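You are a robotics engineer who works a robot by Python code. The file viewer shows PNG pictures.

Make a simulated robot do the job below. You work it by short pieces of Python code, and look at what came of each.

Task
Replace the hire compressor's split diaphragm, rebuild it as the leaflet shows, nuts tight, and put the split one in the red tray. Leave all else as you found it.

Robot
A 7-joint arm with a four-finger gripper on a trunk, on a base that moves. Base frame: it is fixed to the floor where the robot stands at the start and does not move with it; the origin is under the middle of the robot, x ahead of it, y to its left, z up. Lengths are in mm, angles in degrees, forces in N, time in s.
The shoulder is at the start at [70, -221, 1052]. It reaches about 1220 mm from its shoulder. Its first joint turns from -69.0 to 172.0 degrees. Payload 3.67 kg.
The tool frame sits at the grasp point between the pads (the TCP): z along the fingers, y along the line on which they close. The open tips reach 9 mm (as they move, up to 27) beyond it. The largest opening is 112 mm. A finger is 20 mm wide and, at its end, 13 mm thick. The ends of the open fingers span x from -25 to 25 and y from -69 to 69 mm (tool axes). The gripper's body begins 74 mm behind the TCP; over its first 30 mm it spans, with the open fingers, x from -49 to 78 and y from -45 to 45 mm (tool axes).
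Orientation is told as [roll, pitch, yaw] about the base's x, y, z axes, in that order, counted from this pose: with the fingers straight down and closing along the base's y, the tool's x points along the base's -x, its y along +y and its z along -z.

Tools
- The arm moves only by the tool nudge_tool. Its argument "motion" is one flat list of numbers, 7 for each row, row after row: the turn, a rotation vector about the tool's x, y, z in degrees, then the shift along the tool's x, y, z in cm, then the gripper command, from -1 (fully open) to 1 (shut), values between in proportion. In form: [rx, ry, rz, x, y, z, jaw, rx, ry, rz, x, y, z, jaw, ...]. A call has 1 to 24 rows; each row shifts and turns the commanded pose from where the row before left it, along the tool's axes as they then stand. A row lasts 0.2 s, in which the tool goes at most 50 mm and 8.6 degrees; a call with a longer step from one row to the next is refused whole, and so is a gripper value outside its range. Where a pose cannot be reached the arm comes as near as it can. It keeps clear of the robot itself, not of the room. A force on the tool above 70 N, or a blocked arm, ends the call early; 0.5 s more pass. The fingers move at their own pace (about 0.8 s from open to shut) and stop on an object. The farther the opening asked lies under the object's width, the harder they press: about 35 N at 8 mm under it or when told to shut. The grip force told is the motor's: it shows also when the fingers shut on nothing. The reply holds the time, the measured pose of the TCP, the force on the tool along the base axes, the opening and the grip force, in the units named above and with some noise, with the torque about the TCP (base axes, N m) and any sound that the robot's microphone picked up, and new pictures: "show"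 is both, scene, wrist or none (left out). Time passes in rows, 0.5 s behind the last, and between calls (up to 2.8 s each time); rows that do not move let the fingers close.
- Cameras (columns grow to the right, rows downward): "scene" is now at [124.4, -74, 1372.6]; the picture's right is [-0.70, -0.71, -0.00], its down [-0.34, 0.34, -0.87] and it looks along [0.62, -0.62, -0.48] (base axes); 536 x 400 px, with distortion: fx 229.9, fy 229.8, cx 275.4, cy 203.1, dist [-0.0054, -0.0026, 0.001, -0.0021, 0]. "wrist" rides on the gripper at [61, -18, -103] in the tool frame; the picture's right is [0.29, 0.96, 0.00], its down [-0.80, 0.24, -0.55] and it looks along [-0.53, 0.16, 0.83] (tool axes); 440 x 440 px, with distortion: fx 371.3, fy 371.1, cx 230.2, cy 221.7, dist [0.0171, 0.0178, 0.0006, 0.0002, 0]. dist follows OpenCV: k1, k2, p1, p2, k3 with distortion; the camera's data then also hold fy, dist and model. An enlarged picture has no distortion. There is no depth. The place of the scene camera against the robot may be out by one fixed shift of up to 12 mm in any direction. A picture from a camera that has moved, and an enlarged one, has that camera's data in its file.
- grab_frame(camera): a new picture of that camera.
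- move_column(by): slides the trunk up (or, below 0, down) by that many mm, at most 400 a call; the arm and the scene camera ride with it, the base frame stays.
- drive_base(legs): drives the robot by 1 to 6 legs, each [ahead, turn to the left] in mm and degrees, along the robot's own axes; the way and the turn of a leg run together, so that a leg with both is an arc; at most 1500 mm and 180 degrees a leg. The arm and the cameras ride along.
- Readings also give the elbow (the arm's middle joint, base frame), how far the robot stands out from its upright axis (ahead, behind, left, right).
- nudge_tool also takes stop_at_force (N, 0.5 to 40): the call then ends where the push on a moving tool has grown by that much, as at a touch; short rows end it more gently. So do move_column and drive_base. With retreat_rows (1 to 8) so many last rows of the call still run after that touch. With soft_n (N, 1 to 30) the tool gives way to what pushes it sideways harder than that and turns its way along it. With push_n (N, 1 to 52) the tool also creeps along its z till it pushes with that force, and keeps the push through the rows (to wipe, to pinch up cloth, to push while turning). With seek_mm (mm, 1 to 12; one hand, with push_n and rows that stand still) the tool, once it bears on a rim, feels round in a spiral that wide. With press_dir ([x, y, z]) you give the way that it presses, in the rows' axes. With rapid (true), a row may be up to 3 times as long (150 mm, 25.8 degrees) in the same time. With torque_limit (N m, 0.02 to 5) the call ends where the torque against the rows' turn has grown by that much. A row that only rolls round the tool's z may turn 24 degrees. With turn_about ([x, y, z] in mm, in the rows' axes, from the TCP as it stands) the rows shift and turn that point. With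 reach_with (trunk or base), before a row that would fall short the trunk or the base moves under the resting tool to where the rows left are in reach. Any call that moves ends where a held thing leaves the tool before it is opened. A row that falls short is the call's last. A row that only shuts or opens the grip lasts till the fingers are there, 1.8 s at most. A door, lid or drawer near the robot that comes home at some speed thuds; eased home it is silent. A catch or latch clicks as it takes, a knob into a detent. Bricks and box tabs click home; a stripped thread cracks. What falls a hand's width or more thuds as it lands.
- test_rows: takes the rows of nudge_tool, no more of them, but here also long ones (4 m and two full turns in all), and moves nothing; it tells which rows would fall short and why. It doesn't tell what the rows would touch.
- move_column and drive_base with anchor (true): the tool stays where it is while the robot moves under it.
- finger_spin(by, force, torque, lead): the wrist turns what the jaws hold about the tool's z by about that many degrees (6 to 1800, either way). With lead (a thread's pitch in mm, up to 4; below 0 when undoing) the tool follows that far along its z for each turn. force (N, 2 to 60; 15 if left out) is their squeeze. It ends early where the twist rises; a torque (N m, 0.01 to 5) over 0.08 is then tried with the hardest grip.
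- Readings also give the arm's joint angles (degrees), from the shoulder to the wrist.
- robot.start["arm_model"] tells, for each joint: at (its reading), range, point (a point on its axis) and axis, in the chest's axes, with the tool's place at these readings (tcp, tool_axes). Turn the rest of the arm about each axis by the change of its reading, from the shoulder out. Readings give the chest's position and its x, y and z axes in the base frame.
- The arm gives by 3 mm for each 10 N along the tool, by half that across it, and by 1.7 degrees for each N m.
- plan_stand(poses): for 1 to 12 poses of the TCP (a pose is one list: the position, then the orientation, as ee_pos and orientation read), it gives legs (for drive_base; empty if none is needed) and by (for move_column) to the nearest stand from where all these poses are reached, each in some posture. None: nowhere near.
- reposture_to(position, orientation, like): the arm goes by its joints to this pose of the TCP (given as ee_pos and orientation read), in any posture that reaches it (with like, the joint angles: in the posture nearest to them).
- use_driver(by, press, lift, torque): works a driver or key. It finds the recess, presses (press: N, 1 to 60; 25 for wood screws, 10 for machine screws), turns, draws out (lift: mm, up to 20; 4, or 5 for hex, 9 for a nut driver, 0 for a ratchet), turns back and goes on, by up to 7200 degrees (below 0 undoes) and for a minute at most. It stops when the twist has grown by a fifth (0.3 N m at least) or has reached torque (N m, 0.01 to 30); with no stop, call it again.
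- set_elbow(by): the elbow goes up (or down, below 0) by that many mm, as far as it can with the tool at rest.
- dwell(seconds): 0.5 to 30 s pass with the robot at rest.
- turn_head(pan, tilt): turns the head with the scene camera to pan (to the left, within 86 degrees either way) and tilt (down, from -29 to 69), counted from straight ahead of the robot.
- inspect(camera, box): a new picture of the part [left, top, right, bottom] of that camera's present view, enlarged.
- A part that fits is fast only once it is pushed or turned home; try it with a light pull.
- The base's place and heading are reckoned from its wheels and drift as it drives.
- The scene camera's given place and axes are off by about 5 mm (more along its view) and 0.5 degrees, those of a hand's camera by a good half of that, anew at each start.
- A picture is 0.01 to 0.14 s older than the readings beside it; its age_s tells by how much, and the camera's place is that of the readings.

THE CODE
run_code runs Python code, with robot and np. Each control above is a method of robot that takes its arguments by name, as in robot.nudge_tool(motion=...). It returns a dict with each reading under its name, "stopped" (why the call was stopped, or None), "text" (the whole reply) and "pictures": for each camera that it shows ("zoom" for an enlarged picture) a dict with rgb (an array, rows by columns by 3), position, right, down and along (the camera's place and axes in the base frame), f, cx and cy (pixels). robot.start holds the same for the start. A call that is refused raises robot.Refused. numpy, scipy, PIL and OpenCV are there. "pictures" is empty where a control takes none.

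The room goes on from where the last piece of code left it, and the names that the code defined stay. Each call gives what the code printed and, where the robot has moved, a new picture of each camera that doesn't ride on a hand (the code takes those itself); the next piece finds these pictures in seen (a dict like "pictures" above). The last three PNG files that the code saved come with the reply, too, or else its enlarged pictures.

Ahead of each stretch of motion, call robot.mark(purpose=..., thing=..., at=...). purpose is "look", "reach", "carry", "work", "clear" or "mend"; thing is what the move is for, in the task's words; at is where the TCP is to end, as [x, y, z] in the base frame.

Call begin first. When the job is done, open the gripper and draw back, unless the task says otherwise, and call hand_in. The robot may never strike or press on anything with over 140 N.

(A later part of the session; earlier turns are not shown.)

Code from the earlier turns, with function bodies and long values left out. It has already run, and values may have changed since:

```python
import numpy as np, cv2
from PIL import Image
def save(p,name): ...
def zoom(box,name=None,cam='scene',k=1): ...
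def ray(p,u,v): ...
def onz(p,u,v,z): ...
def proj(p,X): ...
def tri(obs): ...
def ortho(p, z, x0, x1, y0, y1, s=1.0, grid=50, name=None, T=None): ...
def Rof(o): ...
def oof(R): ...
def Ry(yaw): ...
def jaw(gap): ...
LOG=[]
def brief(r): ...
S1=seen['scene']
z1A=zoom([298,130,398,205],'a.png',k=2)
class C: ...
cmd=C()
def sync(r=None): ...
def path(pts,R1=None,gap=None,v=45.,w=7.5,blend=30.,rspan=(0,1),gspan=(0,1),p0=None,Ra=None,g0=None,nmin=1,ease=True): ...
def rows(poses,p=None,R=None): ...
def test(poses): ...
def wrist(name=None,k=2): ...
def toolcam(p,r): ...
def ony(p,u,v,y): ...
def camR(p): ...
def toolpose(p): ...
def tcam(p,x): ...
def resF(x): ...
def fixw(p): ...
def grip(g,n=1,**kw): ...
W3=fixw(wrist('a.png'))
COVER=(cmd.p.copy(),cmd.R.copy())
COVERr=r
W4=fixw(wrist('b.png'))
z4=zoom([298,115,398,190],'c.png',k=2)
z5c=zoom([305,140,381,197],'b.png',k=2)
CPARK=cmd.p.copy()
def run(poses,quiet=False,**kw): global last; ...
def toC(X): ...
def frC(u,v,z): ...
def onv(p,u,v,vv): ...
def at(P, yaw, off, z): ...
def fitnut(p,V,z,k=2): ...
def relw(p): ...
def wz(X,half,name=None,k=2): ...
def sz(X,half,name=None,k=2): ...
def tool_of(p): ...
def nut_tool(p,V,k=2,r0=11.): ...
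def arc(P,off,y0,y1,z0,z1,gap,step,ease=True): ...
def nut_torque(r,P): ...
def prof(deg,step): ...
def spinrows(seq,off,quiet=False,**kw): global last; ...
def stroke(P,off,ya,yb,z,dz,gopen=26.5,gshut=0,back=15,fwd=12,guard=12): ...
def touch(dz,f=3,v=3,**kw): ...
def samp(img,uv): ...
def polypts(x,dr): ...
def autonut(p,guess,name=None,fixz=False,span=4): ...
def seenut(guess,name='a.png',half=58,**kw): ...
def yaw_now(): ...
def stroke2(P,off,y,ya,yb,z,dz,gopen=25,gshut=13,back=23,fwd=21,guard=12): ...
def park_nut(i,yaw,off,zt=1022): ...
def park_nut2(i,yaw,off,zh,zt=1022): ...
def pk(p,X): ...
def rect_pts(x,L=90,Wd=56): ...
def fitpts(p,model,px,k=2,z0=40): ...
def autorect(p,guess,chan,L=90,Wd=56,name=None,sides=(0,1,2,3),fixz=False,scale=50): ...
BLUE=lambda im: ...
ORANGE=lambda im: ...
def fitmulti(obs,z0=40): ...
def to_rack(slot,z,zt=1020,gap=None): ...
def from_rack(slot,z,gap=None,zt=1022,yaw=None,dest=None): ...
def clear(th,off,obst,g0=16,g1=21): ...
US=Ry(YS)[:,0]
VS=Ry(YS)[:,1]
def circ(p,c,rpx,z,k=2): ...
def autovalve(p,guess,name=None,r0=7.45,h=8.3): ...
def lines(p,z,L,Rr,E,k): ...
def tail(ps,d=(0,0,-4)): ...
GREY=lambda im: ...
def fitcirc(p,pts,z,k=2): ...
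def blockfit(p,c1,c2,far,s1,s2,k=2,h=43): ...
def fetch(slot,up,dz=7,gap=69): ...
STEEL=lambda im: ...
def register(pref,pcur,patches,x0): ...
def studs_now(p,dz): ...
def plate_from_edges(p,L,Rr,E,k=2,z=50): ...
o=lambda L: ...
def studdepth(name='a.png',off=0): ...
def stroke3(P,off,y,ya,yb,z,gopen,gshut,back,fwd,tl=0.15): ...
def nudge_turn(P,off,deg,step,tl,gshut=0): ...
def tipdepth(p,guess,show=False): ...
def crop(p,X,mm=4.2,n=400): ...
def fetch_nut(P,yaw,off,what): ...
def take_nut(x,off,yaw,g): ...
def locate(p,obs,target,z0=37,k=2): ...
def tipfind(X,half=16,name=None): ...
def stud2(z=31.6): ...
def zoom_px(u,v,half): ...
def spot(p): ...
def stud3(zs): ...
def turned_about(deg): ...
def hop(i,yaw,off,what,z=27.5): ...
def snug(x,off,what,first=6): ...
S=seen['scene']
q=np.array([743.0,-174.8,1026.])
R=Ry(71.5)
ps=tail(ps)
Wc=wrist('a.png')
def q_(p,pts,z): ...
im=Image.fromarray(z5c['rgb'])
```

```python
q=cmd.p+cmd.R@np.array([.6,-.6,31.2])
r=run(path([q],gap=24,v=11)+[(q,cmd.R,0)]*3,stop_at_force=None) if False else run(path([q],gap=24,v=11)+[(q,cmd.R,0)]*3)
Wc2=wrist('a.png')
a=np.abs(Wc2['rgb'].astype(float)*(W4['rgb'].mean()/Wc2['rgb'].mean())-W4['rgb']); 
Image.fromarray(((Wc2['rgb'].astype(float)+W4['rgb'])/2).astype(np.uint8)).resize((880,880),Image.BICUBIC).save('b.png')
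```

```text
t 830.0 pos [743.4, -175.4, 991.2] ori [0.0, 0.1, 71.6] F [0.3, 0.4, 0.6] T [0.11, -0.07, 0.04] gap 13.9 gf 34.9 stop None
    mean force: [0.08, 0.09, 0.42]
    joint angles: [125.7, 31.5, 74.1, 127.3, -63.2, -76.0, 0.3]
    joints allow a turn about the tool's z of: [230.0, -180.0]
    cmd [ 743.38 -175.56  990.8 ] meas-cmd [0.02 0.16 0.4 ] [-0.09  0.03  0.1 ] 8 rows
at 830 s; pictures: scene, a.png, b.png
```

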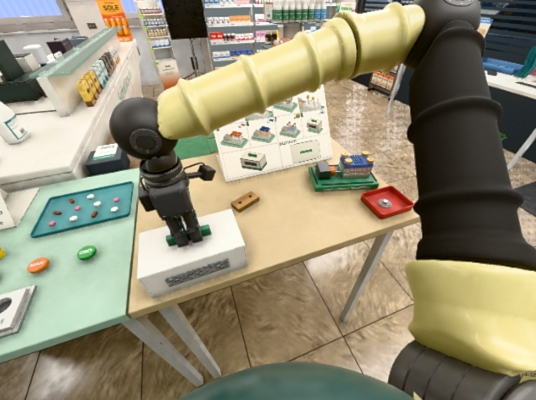

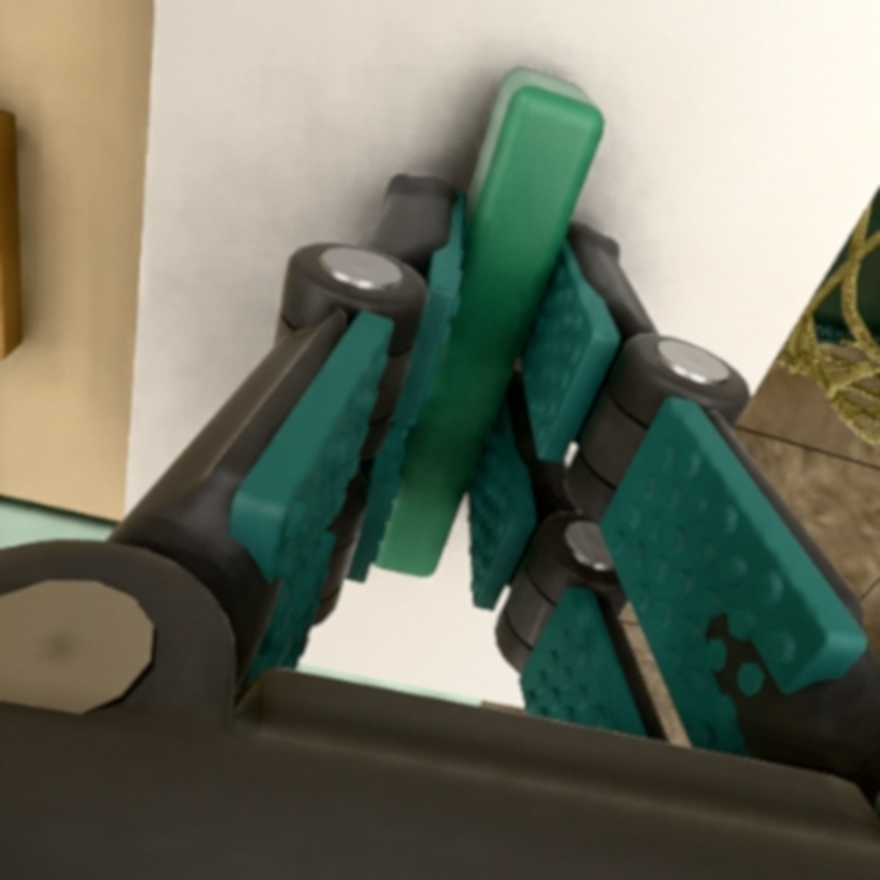

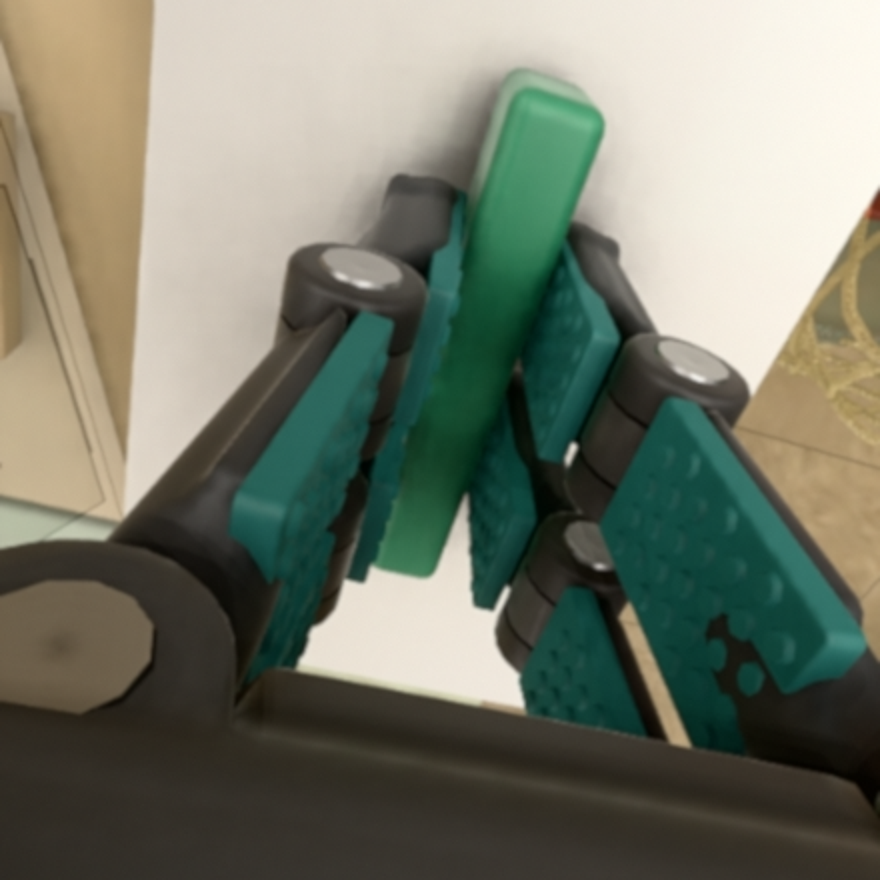

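```python
q=np.array([725.4,-696.0,1033.]); R=Ry(55.45)
robot.mark(purpose='carry',thing='cover',at=[725.4,-696,1016.5])
ps=path([[cmd.p[0],cmd.p[1],1128],[q[0],q[1],1128],q],R,blend=[70,28],rspan=(.2,.8),v=38)
ps=tail(ps); print(len(ps)); test(ps[:24])
r=run(ps); Wc3=wrist('a.png'); zc3=zoom([298,115,398,190],'b.png',k=2); zc4=zoom([298,130,398,205],'c.png',k=2)
```

```text
24
every row is in reach
t 835.9 pos [725.5, -696.3, 1028.4] ori [0.0, -0.1, 55.4] F [-0.2, 0.4, -1.7] T [0.02, 0.0, 0.02] gap 13.9 gf 34.9 stop None
    joint angles: [129.3, 74.8, 66.8, 106.9, -76.2, -101.3, -40.2]
    joints allow a turn about the tool's z of: [210.0, -130.0]
    cmd [ 725.4 -696.  1029. ] meas-cmd [ 0.1 -0.3 -0.6] [ 0.08 -0.06 -0.05] 24 rows
at 836 s; pictures: scene, a.png, b.png, c.png
```

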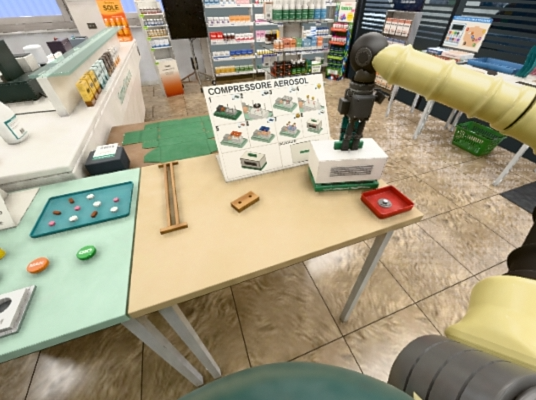

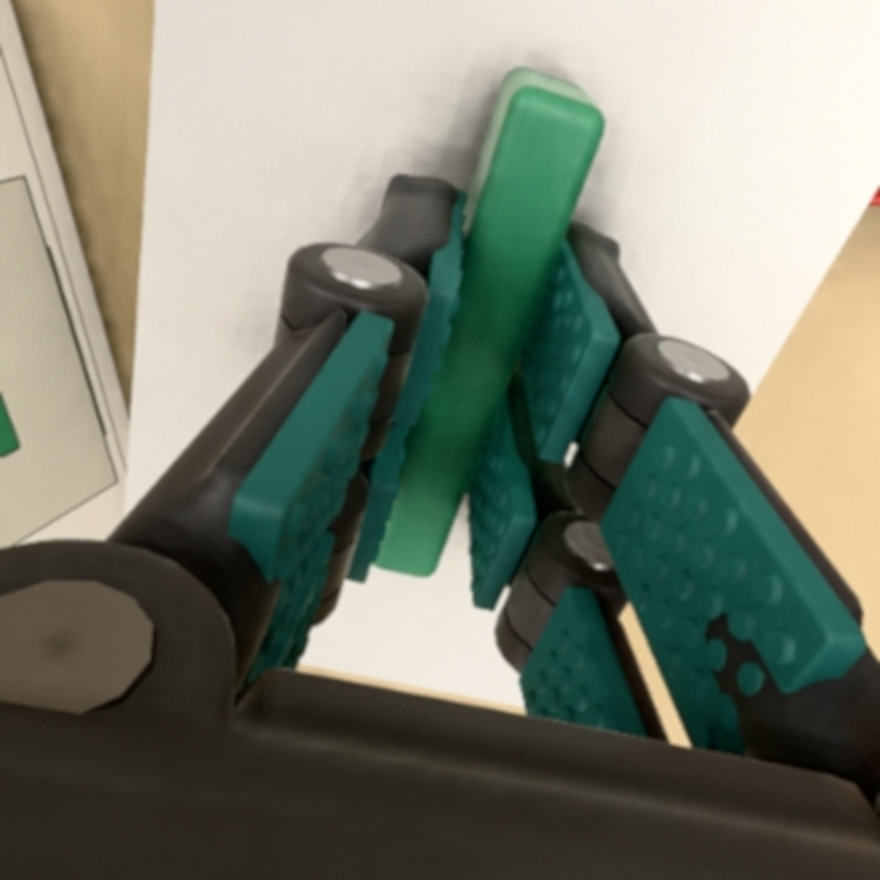

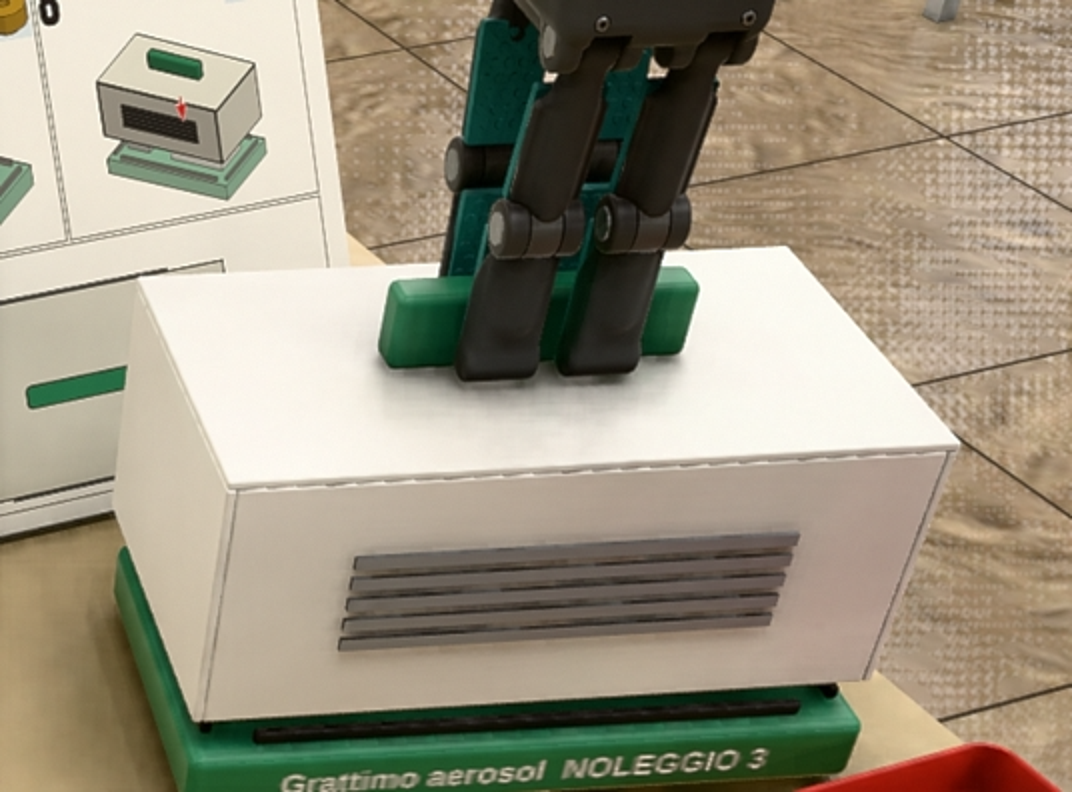

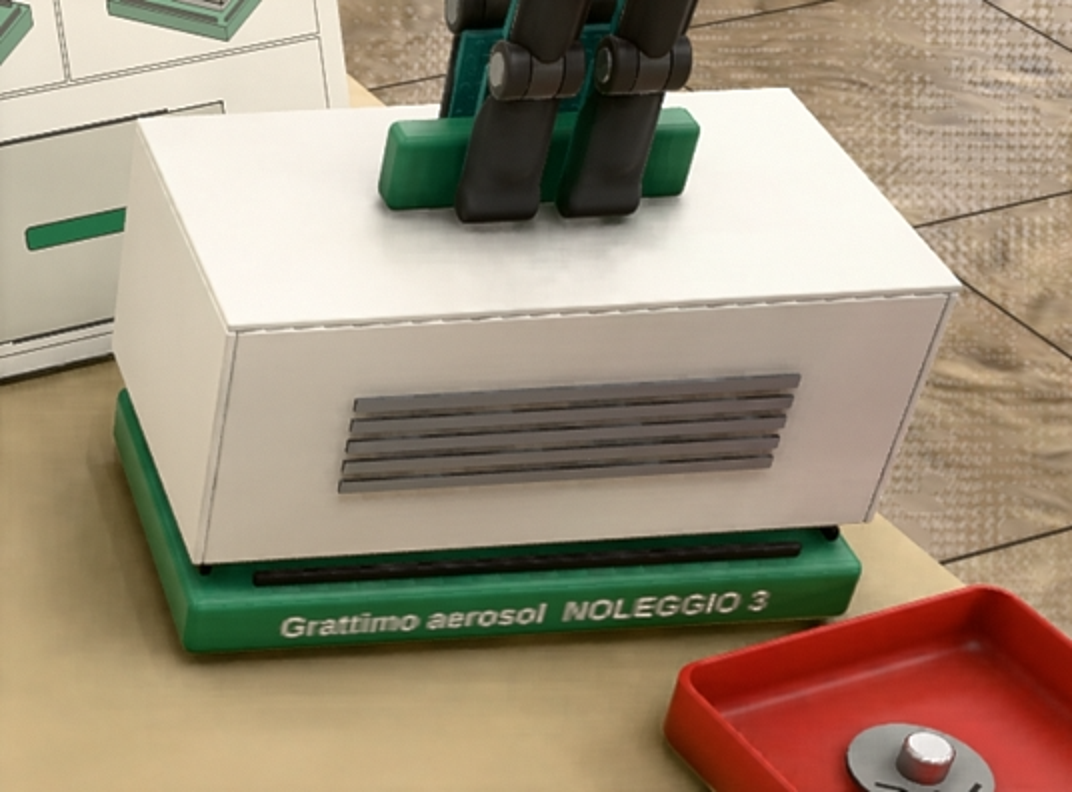

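```python
def match(pa,pb,u,v,h=22,s=40,guess=(0,0)):
    A=cv2.resize(pa['rgb'],None,fx=2,fy=2,interpolation=cv2.INTER_CUBIC); B=cv2.resize(pb['rgb'],None,fx=2,fy=2,interpolation=cv2.INTER_CUBIC)
    t=A[v-h:v+h+1,u-h:u+h+1]; u2,v2=u+guess[0],v+guess[1]
    x0,y0=max(u2-h-s,0),max(v2-h-s,0); W=B[y0:v2+h+s+1,x0:u2+h+s+1]
    m=cv2.matchTemplate(W,t,cv2.TM_CCOEFF_NORMED); j,i=np.unravel_index(m.argmax(),m.shape)
    def sub(a,b,c): return .5*(a-c)/(a-2*b+c)
    return np.array([x0+i+h+sub(*m[j,i-1:i+2]),y0+j+h+sub(*m[j-1:j+2,i])]),m.max()
im=Image.fromarray(z1A['rgb']); im.resize((im.width*2,im.height*2),Image.BICUBIC).save('a.png')
print(z1A['position'],z4['position'],zc3['position'],zc4['position'],z5c['position'])
```

```text
[ 383.5 -114.2 1349.8] [ 383.6 -114.2 1350. ] [ 383.6 -115.  1349.8] [ 383.6 -115.  1349.8] [ 383.7 -114.1 1350.5]
at 836 s; pictures: a.png
```

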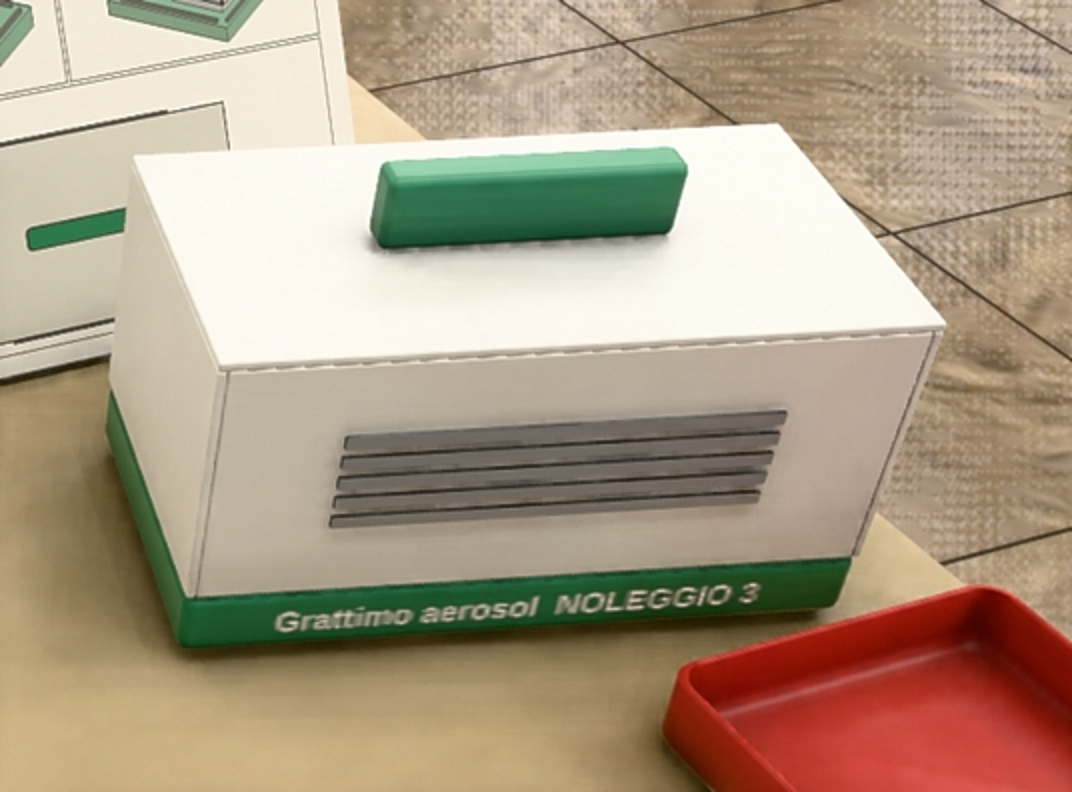

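```python
zc4b=zoom([298,130,398,205])
u_=np.r_[US[:2],0]; v_=np.r_[VS[:2],0]
def shift(name,u,v,z,dz=0,guess=(0,0),h=22,cur=None):
    cur=zc4b if cur is None else cur
    m,s=match(z1A,cur,u,v,h=h,s=22,guess=guess); a=onz(z1A,(u-.5)/2,(v-.5)/2,z); b=onz(cur,(m[0]-.5)/2,(m[1]-.5)/2,z+dz); d=b-a
    print(name,(m-[u,v]).round(1),round(s,2),a.round(1),'du %.1f dv %.1f'%(d@u_,d@v_)); return a,b
shift('tray',690,680,905); shift('tray2',985,600,905); shift('leaflet',50,240,930); shift('leaflet2',50,360,885)
for nm,u,v in (('G',300,620),('aer',450,612),('NOL',590,604),('3',740,595)): shift(nm,u,v,893,h=16)
shift('base bl',190,635,882,h=16); shift('base br',830,600,882,h=16)
for dz in (11,12,13):
    print(dz)
    shift('grille l',345,480,945,dz,(9,-34),h=30); shift('grille r',775,450,945,dz,(13,-35),h=30)
    shift('top fl',222,368,988,dz,(11,-38)); shift('top fr',940,327,988,dz,(15,-36)); shift('top br',778,128,988,dz,(12,-36),h=14);shift('handle l',385,200,1000,dz,(10,-40),h=30)
```

```text
tray [ 1.1 -0. ] 0.99 [ 618.7 -660.6  905. ] du 0.4 dv 0.1
tray2 [ 0.9 -0. ] 1.0 [ 583.2 -760.1  905. ] du 0.3 dv 0.1
leaflet [-1.3 -0.3] 0.99 [ 885.  -665.8  930. ] du -0.2 dv 0.0
leaflet2 [-1.7  0.1] 1.0 [ 879.1 -664.8  885. ] du -0.4 dv 0.2
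G [6.1 5.3] 0.97 [ 718.3 -609.4  893. ] du 1.4 dv 2.8
aer [6.9 6.2] 0.99 [ 691.2 -647.4  893. ] du 1.3 dv 3.2
NOL [7.8 7. ] 0.99 [ 665.9 -683.3  893. ] du 1.3 dv 3.7
3 [9.1 7.8] 0.98 [ 638.7 -722.3  893. ] du 1.3 dv 4.2
base bl [5.4 4.9] 0.98 [ 743.5 -589.7  882. ] du 1.3 dv 2.6
base br [10.5  6.5] 0.95 [ 625.1 -756.3  882. ] du 1.9 dv 3.7
11
grille l [  9.3 -36.6] 0.96 [ 714.5 -613.2  945. ] du 1.8 dv -2.2
grille r [ 13.1 -36.7] 0.97 [ 642.5 -721.6  945. ] du 1.9 dv -2.4
top fl [  9.  -39.3] 0.98 [ 735.8 -576.   988. ] du 1.9 dv -2.2
top fr [ 14.8 -39. ] 0.89 [ 619.  -746.2  988. ] du 1.7 dv -2.2
top br [ 10.1 -36.1] 0.99 [ 715.4 -816.6  988. ] du 1.1 dv -2.1
handle l [  9.  -41.7] 0.99 [ 754.  -665.5 1000. ] du 2.2 dv -4.1
12
grille l [  9.3 -36.6] 0.96 [ 714.5 -613.2  945. ] du 1.2 dv -0.8
grille r [ 13.1 -36.7] 0.97 [ 642.5 -721.6  945. ] du 1.0 dv -1.0
top fl [  9.  -39.3] 0.98 [ 735.8 -576.   988. ] du 1.4 dv -0.6
top fr [ 14.8 -39. ] 0.89 [ 619.  -746.2  988. ] du 0.6 dv -0.6
top br [ 10.1 -36.1] 0.99 [ 715.4 -816.6  988. ] du 0.0 dv -0.2
handle l [  9.  -41.7] 0.99 [ 754.  -665.5 1000. ] du 1.5 dv -2.3
13
grille l [  9.3 -36.6] 0.96 [ 714.5 -613.2  945. ] du 0.7 dv 0.6
grille r [ 13.1 -36.7] 0.97 [ 642.5 -721.6  945. ] du 0.1 dv 0.5
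top fl [  9.  -39.3] 0.98 [ 735.8 -576.   988. ] du 0.9 dv 1.0
top fr [ 14.8 -39. ] 0.89 [ 619.  -746.2  988. ] du -0.5 dv 1.0
top br [ 10.1 -36.1] 0.99 [ 715.4 -816.6  988. ] du -1.1 dv 1.7
handle l [  9.  -41.7] 0.99 [ 754.  -665.5 1000. ] du 0.8 dv -0.5
at 836 s; pictures: 762_zoom.png
```

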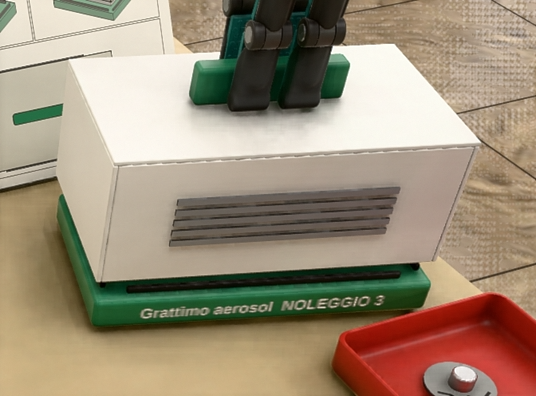

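```python
q=cmd.p+4.4*v_+0.5*u_+[0,0,-4.5]
r=run(path([q],Ry(54.8),v=3.5,ease=False))
def cover_check(dzs):
    c=zoom([298,130,398,205],'a.png',k=2)
    def sh(u,v,z,dz,h):
        a=onz(z1A,(u-.5)/2,(v-.5)/2,z); g=proj(c,a+[0,0,dz]+3.5*v_+1.5*u_)[0]*2+.5-[u,v]
        m,s=match(z1A,c,u,v,h=h,s=18,guess=(int(g[0]),int(g[1]))); b=onz(c,(m[0]-.5)/2,(m[1]-.5)/2,z+dz); return round((b-a)@u_,1),round((b-a)@v_,1)
    print('base',[tuple(map(float,sh(u,v,893,0,16))) for u,v in ((300,620),(740,595))])
    for dz in dzs: print(dz,[tuple(map(float,sh(u,v,z,dz,h))) for u,v,z,h in ((345,480,945,30),(775,450,945,30),(222,368,988,22),(940,327,988,22),(778,128,988,14))])
    return c
c=cover_check((6,7,8))
```

```text
t 836.8 pos [721.2, -692.9, 1024.8] ori [0.0, -0.3, 54.9] F [0.4, 0.2, -2.6] T [0.0, -0.01, -0.02] gap 13.9 gf 34.8 stop None
    joint angles: [129.4, 75.3, 66.7, 107.7, -76.3, -101.2, -39.3]
    joints allow a turn about the tool's z of: [210.0, -130.0]
    cmd [ 721.49 -693.92 1024.5 ] meas-cmd [-0.29  1.02  0.3 ] [ 0.25 -0.17  0.1 ] 2 rows
base [(1.4, 2.8), (1.3, 4.2)]
6 [(-1.9, 9.5), (-3.7, 10.8), (2.1, -0.8), (2.8, 1.3), (3.0, 0.9)]
7 [(-2.4, 10.9), (-4.6, 12.2), (1.5, 0.7), (1.7, 2.8), (1.9, 2.7)]
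Traceback (most recent call last):
  File "code197", line 11, in <module>
    c=cover_check((6,7,8))
  File "code197", line 9, in cover_check
    for dz in dzs: print(dz,[tuple(map(float,sh(u,v,z,dz,h))) for u,v,z,h in ((345,480,945,30),(775,450,945,30),(222,368,988,22),(940,327,988,22),(778,128,988,14))])
                                             ~~^^^^^^^^^^^^
  File "code197", line 7, in sh
    m,s=match(z1A,c,u,v,h=h,s=18,guess=(int(g[0]),int(g[1]))); b=onz(c,(m[0]-.5)/2,(m[1]-.5)/2,z+dz); return round((b-a)@u_,1),round((b-a)@v_,1)
        ~~~~~^^^^^^^^^^^^^^^^^^^^^^^^^^^^^^^^^^^^^^^^^^^^^^^^
  File "code195", line 8, in match
    return np.array([x0+i+h+sub(*m[j,i-1:i+2]),y0+j+h+sub(*m[j-1:j+2,i])]),m.max()
                                                      ~~~^^^^^^^^^^^^^^^
TypeError: match.<locals>.sub() missing 1 required positional argument: 'c'
at 837 s; pictures: scene, a.png
```

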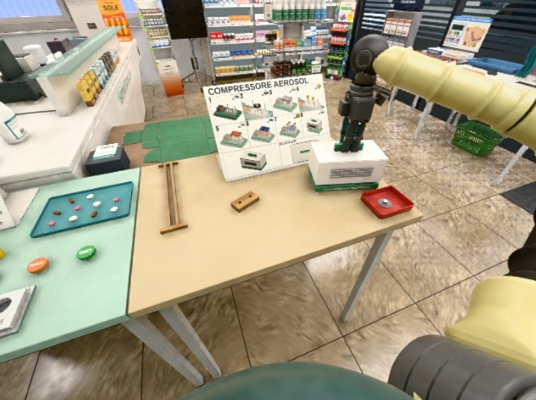

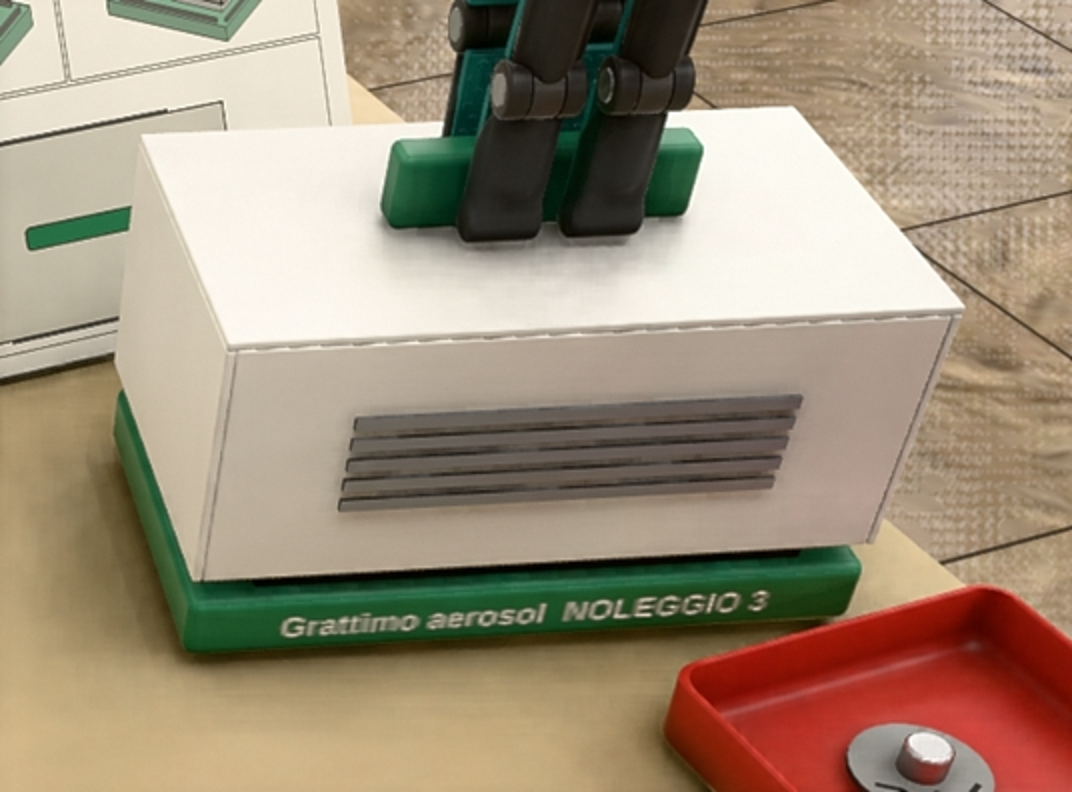

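```python
q=cmd.p+0.4*u_+[0,0,-10.5]
r=run(path([q],v=2.2,ease=False),stop_at_force=6)
c=zoom([298,130,398,205],'a.png',k=2); w=wrist('b.png')
```

```text
t 838.6 pos [720.7, -694.5, 1017.4] ori [0.0, 0.1, 54.9] F [-0.2, -1.1, -0.3] T [-0.22, 0.03, -0.02] gap 13.9 gf 34.7 stop stopped in row 5: the force on the tool changed by as much as was asked; the commanded pose now lies on the row's line, as far along as the tool got
    joint angles: [129.2, 75.6, 66.1, 108.1, -76.9, -100.7, -39.5]
    joints allow a turn about the tool's z of: [210.0, -130.0]
    stopped in row 5: the force on the tool changed by as much as was asked; the commanded pose now lies on the row's line, as far along as the tool got
    cmd [ 721.34 -694.14 1017.38] meas-cmd [-0.64 -0.36  0.02] [-0.08  0.06  0.1 ] 5 rows
at 839 s; pictures: scene, a.png, b.png
```

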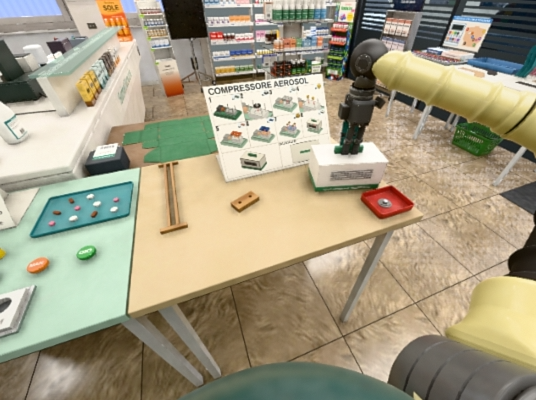

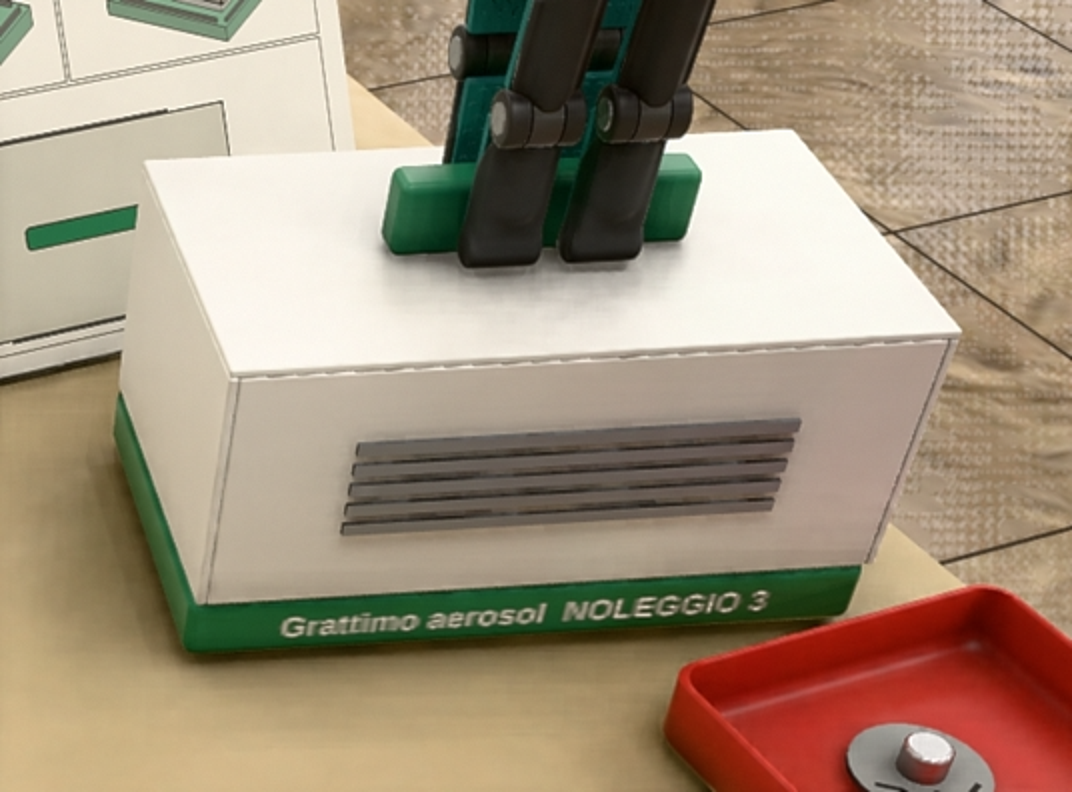

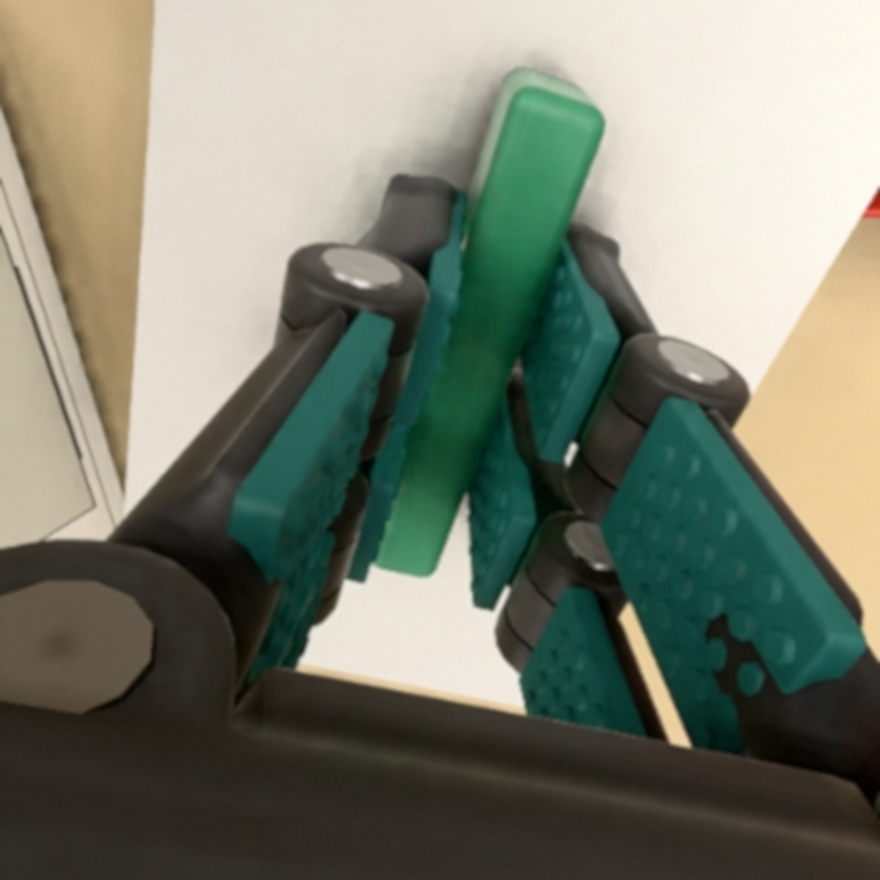

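```python
def cover_check(dzs,name='a.png'):
    c=zoom([298,130,398,205],name,k=2)
    def sh(u,v,z,dz,h,s=7):
        a=onz(z1A,(u-.5)/2,(v-.5)/2,z); g=proj(c,a+[0,0,dz]+3.5*v_+2*u_)[0]*2+.5-[u,v]
        try: m,s=match(z1A,c,u,v,h=h,s=s,guess=(int(round(g[0])),int(round(g[1]))))
        except TypeError: return (np.nan,np.nan)
        b=onz(c,(m[0]-.5)/2,(m[1]-.5)/2,z+dz); return round((b-a)@u_,1),round((b-a)@v_,1)
    print('base',[tuple(map(float,sh(u,v,893,0,16))) for u,v in ((300,620),(740,595))])
    for dz in dzs: print(dz,[tuple(map(float,sh(u,v,z,dz,h))) for u,v,z,h in ((345,480,945,60),(775,450,945,60),(222,368,988,22),(940,327,988,22),(778,128,988,14))])
    return c
c=cover_check((0,.5,1),None)
z_=zoom([305,168,335,196],'a.png',k=2); z_=zoom([360,168,390,194],'b.png',k=2)
```

```text
base [(1.3, 2.9), (1.1, 4.3)]
0 [(2.5, 4.0), (2.5, 4.4), (2.5, 4.0), (2.4, 4.4), (2.6, 4.3)]
0.5 [(2.2, 4.7), (2.1, 5.1), (2.2, 4.7), (1.9, 5.1), (2.1, 5.3)]
1 [(2.0, 5.4), (1.6, 5.8), (2.0, 5.5), (1.4, 5.9), (1.6, 6.2)]
at 839 s; pictures: a.png, b.png
```

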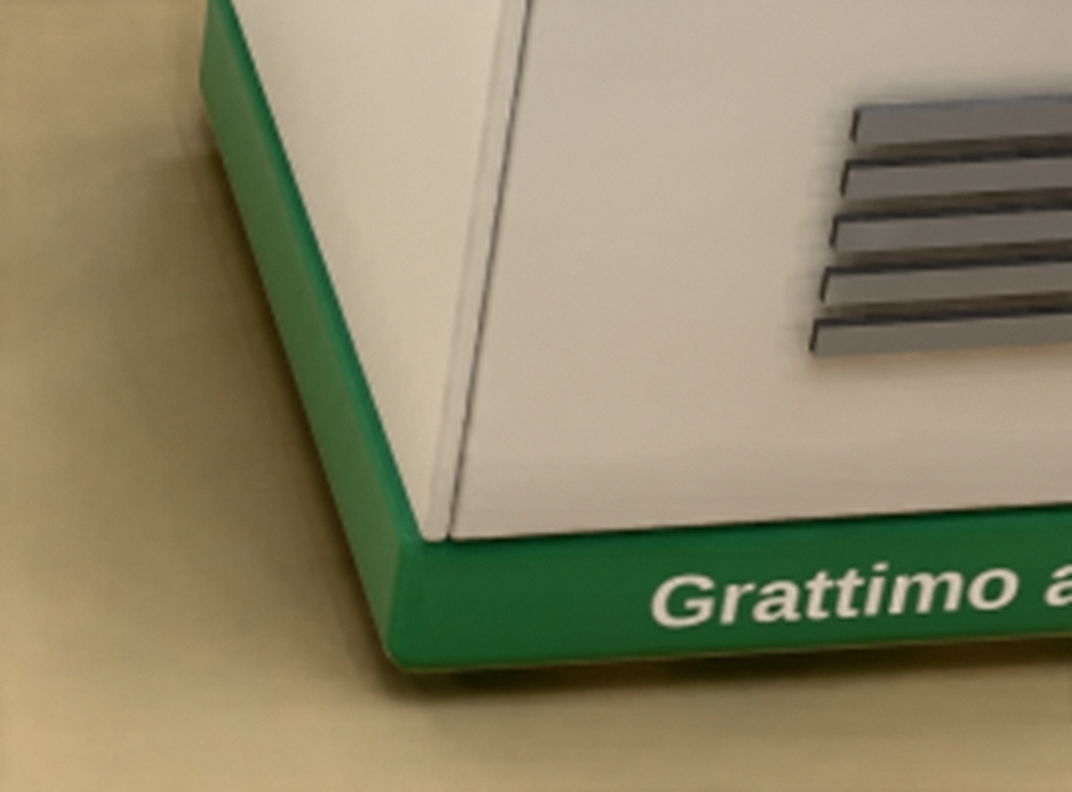

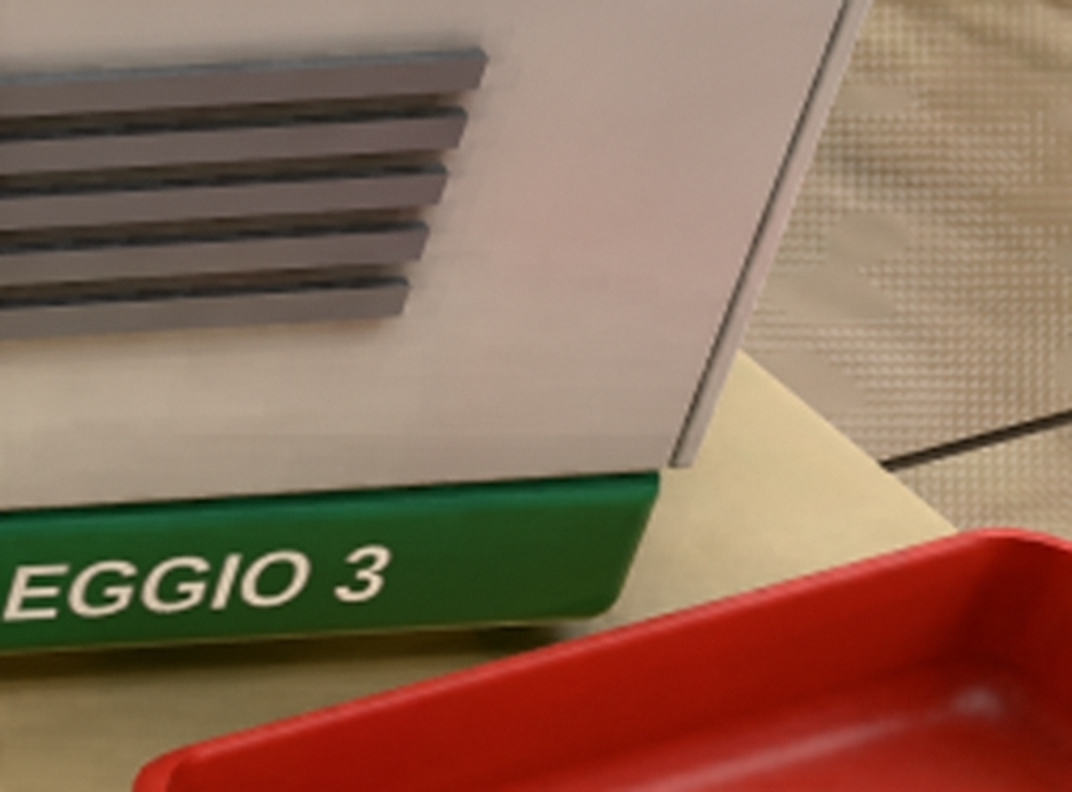

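```python
q=cmd.p-1.1*u_-0.7*v_+[0,0,-.3]
r=run([(q,Ry(54.35),0)],stop_at_force=8)
c=cover_check((0,.5))
```

```text
t 839.2 pos [722.2, -693.4, 1017.3] ori [0.0, 0.1, 54.4] F [0.4, 1.1, -1.1] T [-0.09, -0.02, 0.01] gap 13.9 gf 34.3 stop None
    joint angles: [129.1, 75.4, 66.0, 108.0, -76.8, -100.5, -38.9]
    joints allow a turn about the tool's z of: [210.0, -130.0]
    cmd [ 722.54 -693.63 1017.08] meas-cmd [-0.34  0.23  0.22] [-0.08  0.06  0.05] 1 rows
base [(1.3, 2.8), (1.2, 4.2)]
0 [(nan, nan), (0.3, 3.9), (nan, nan), (0.2, 4.1), (1.1, 4.0)]
0.5 [(nan, nan), (-0.2, 4.6), (nan, nan), (-0.4, 4.8), (0.6, 4.9)]
at 839 s; pictures: scene, a.png
```

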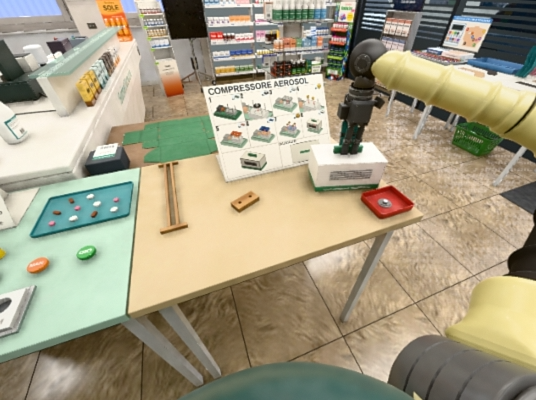

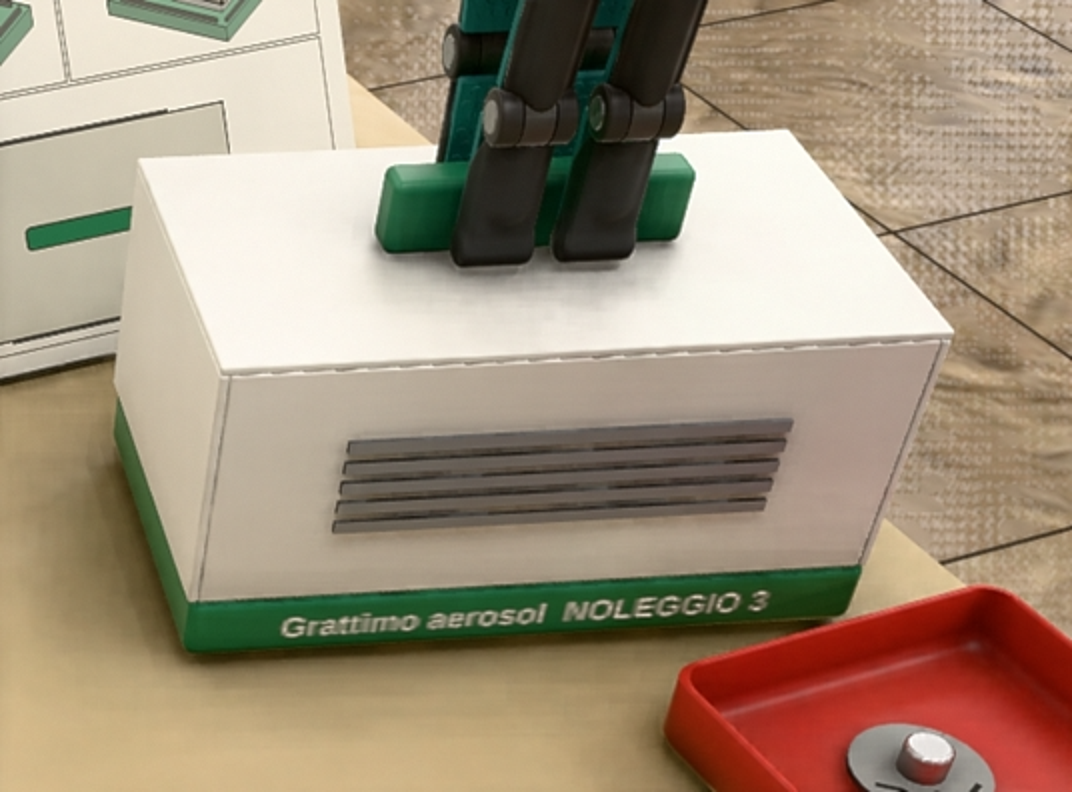

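```python
end=np.array([600,-640,1150.])
robot.mark(purpose='clear',thing='cover',at=list(end))
grip(34,quiet=True)
ps=path([cmd.p+[0,0,12]],v=12,ease=False,gap=40)
ps+=path([cmd.p+[0,0,105],end],gap=112,blend=55,p0=ps[-1][0],g0=40,gspan=(.15,.8))
r=run(ps)
c=cover_check((0,.5),'a.png')
z_=zoom([355,178,422,228],'b.png',k=2)
S1_=robot.grab_frame(camera='scene')['pictures']['scene']
Image.fromarray(np.vstack([S1['rgb'],S1_['rgb']])).resize((804,1200),Image.BICUBIC).save('c.png')
```

```text
t 841.9 pos [598.7, -639.7, 1150.5] ori [-0.2, -0.1, 54.4] F [0.2, 0.0, -0.7] T [0.0, -0.02, 0.01] gap 112.1 gf 0.0 stop None
    joint angles: [153.7, 80.0, 60.8, 116.5, -64.8, -115.2, -31.3]
    joints allow a turn about the tool's z of: [200.0, -140.0]
    cmd [ 600. -640. 1150.] meas-cmd [-1.3  0.3  0.5] [-0.04 -0.22  0.05] 8 rows
base [(1.3, 2.8), (1.3, 4.2)]
0 [(nan, nan), (0.2, 4.2), (nan, nan), (0.3, 4.4), (1.4, 4.4)]
0.5 [(nan, nan), (-0.2, 4.9), (nan, nan), (-0.2, 5.2), (0.9, 5.3)]
at 842 s; pictures: scene, a.png, b.png, c.png
```

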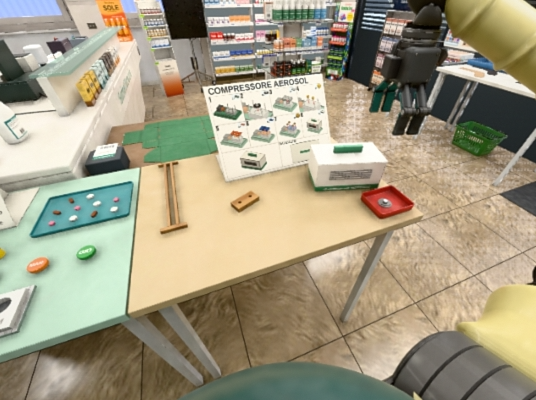

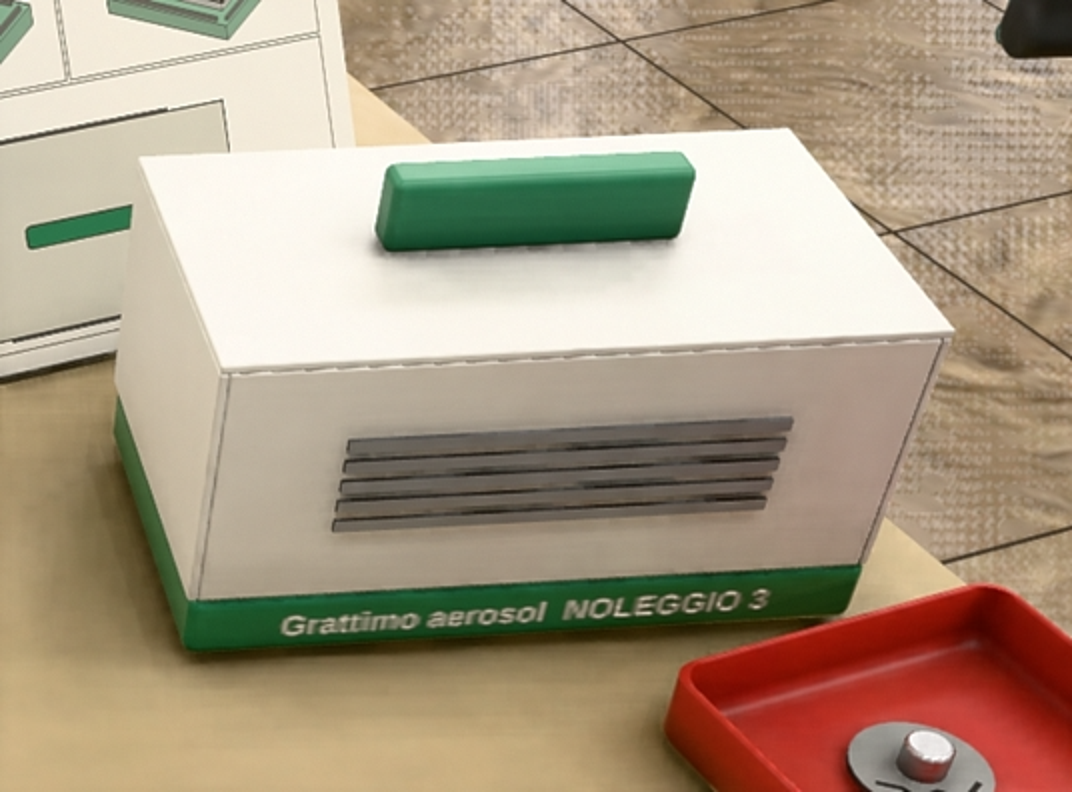

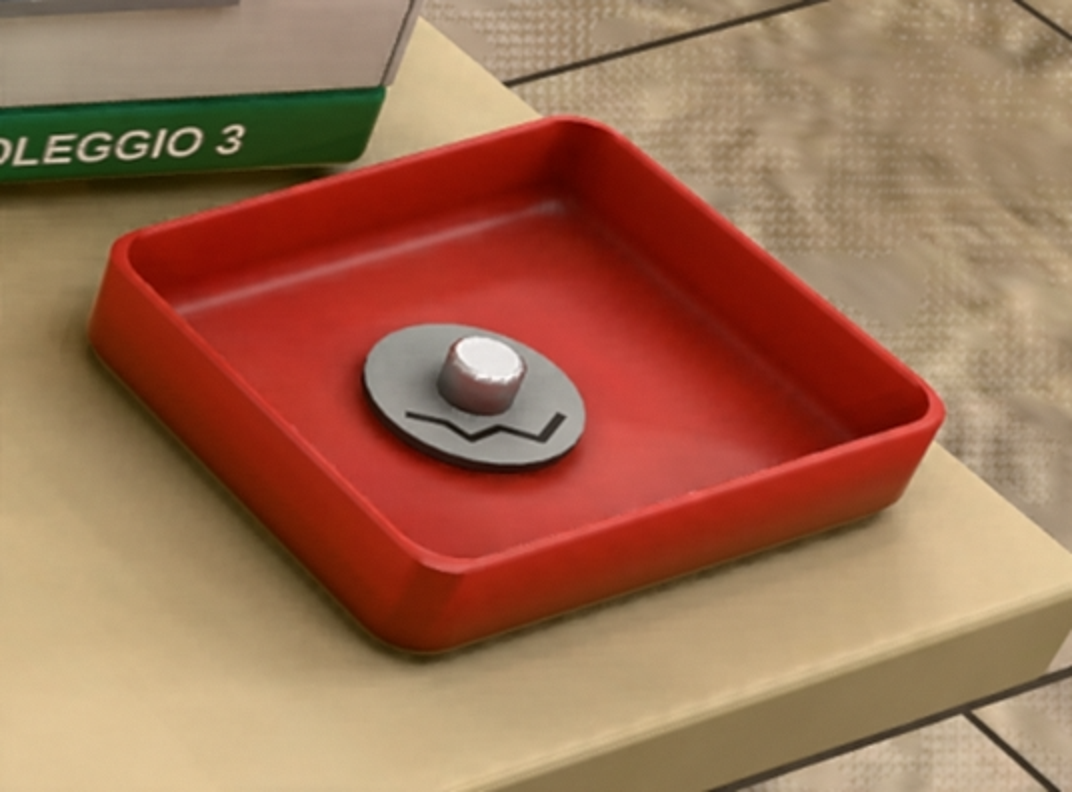

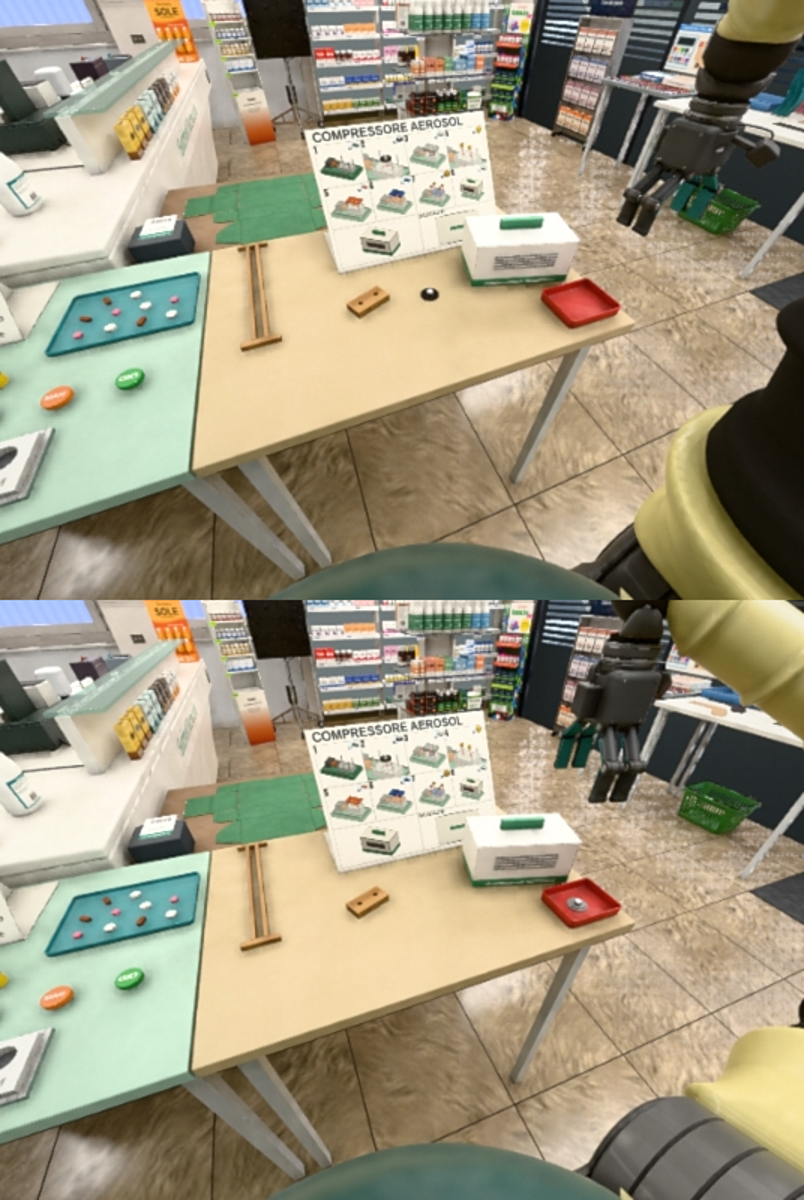

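Request:
hand_in()

```text
Handed in.
```

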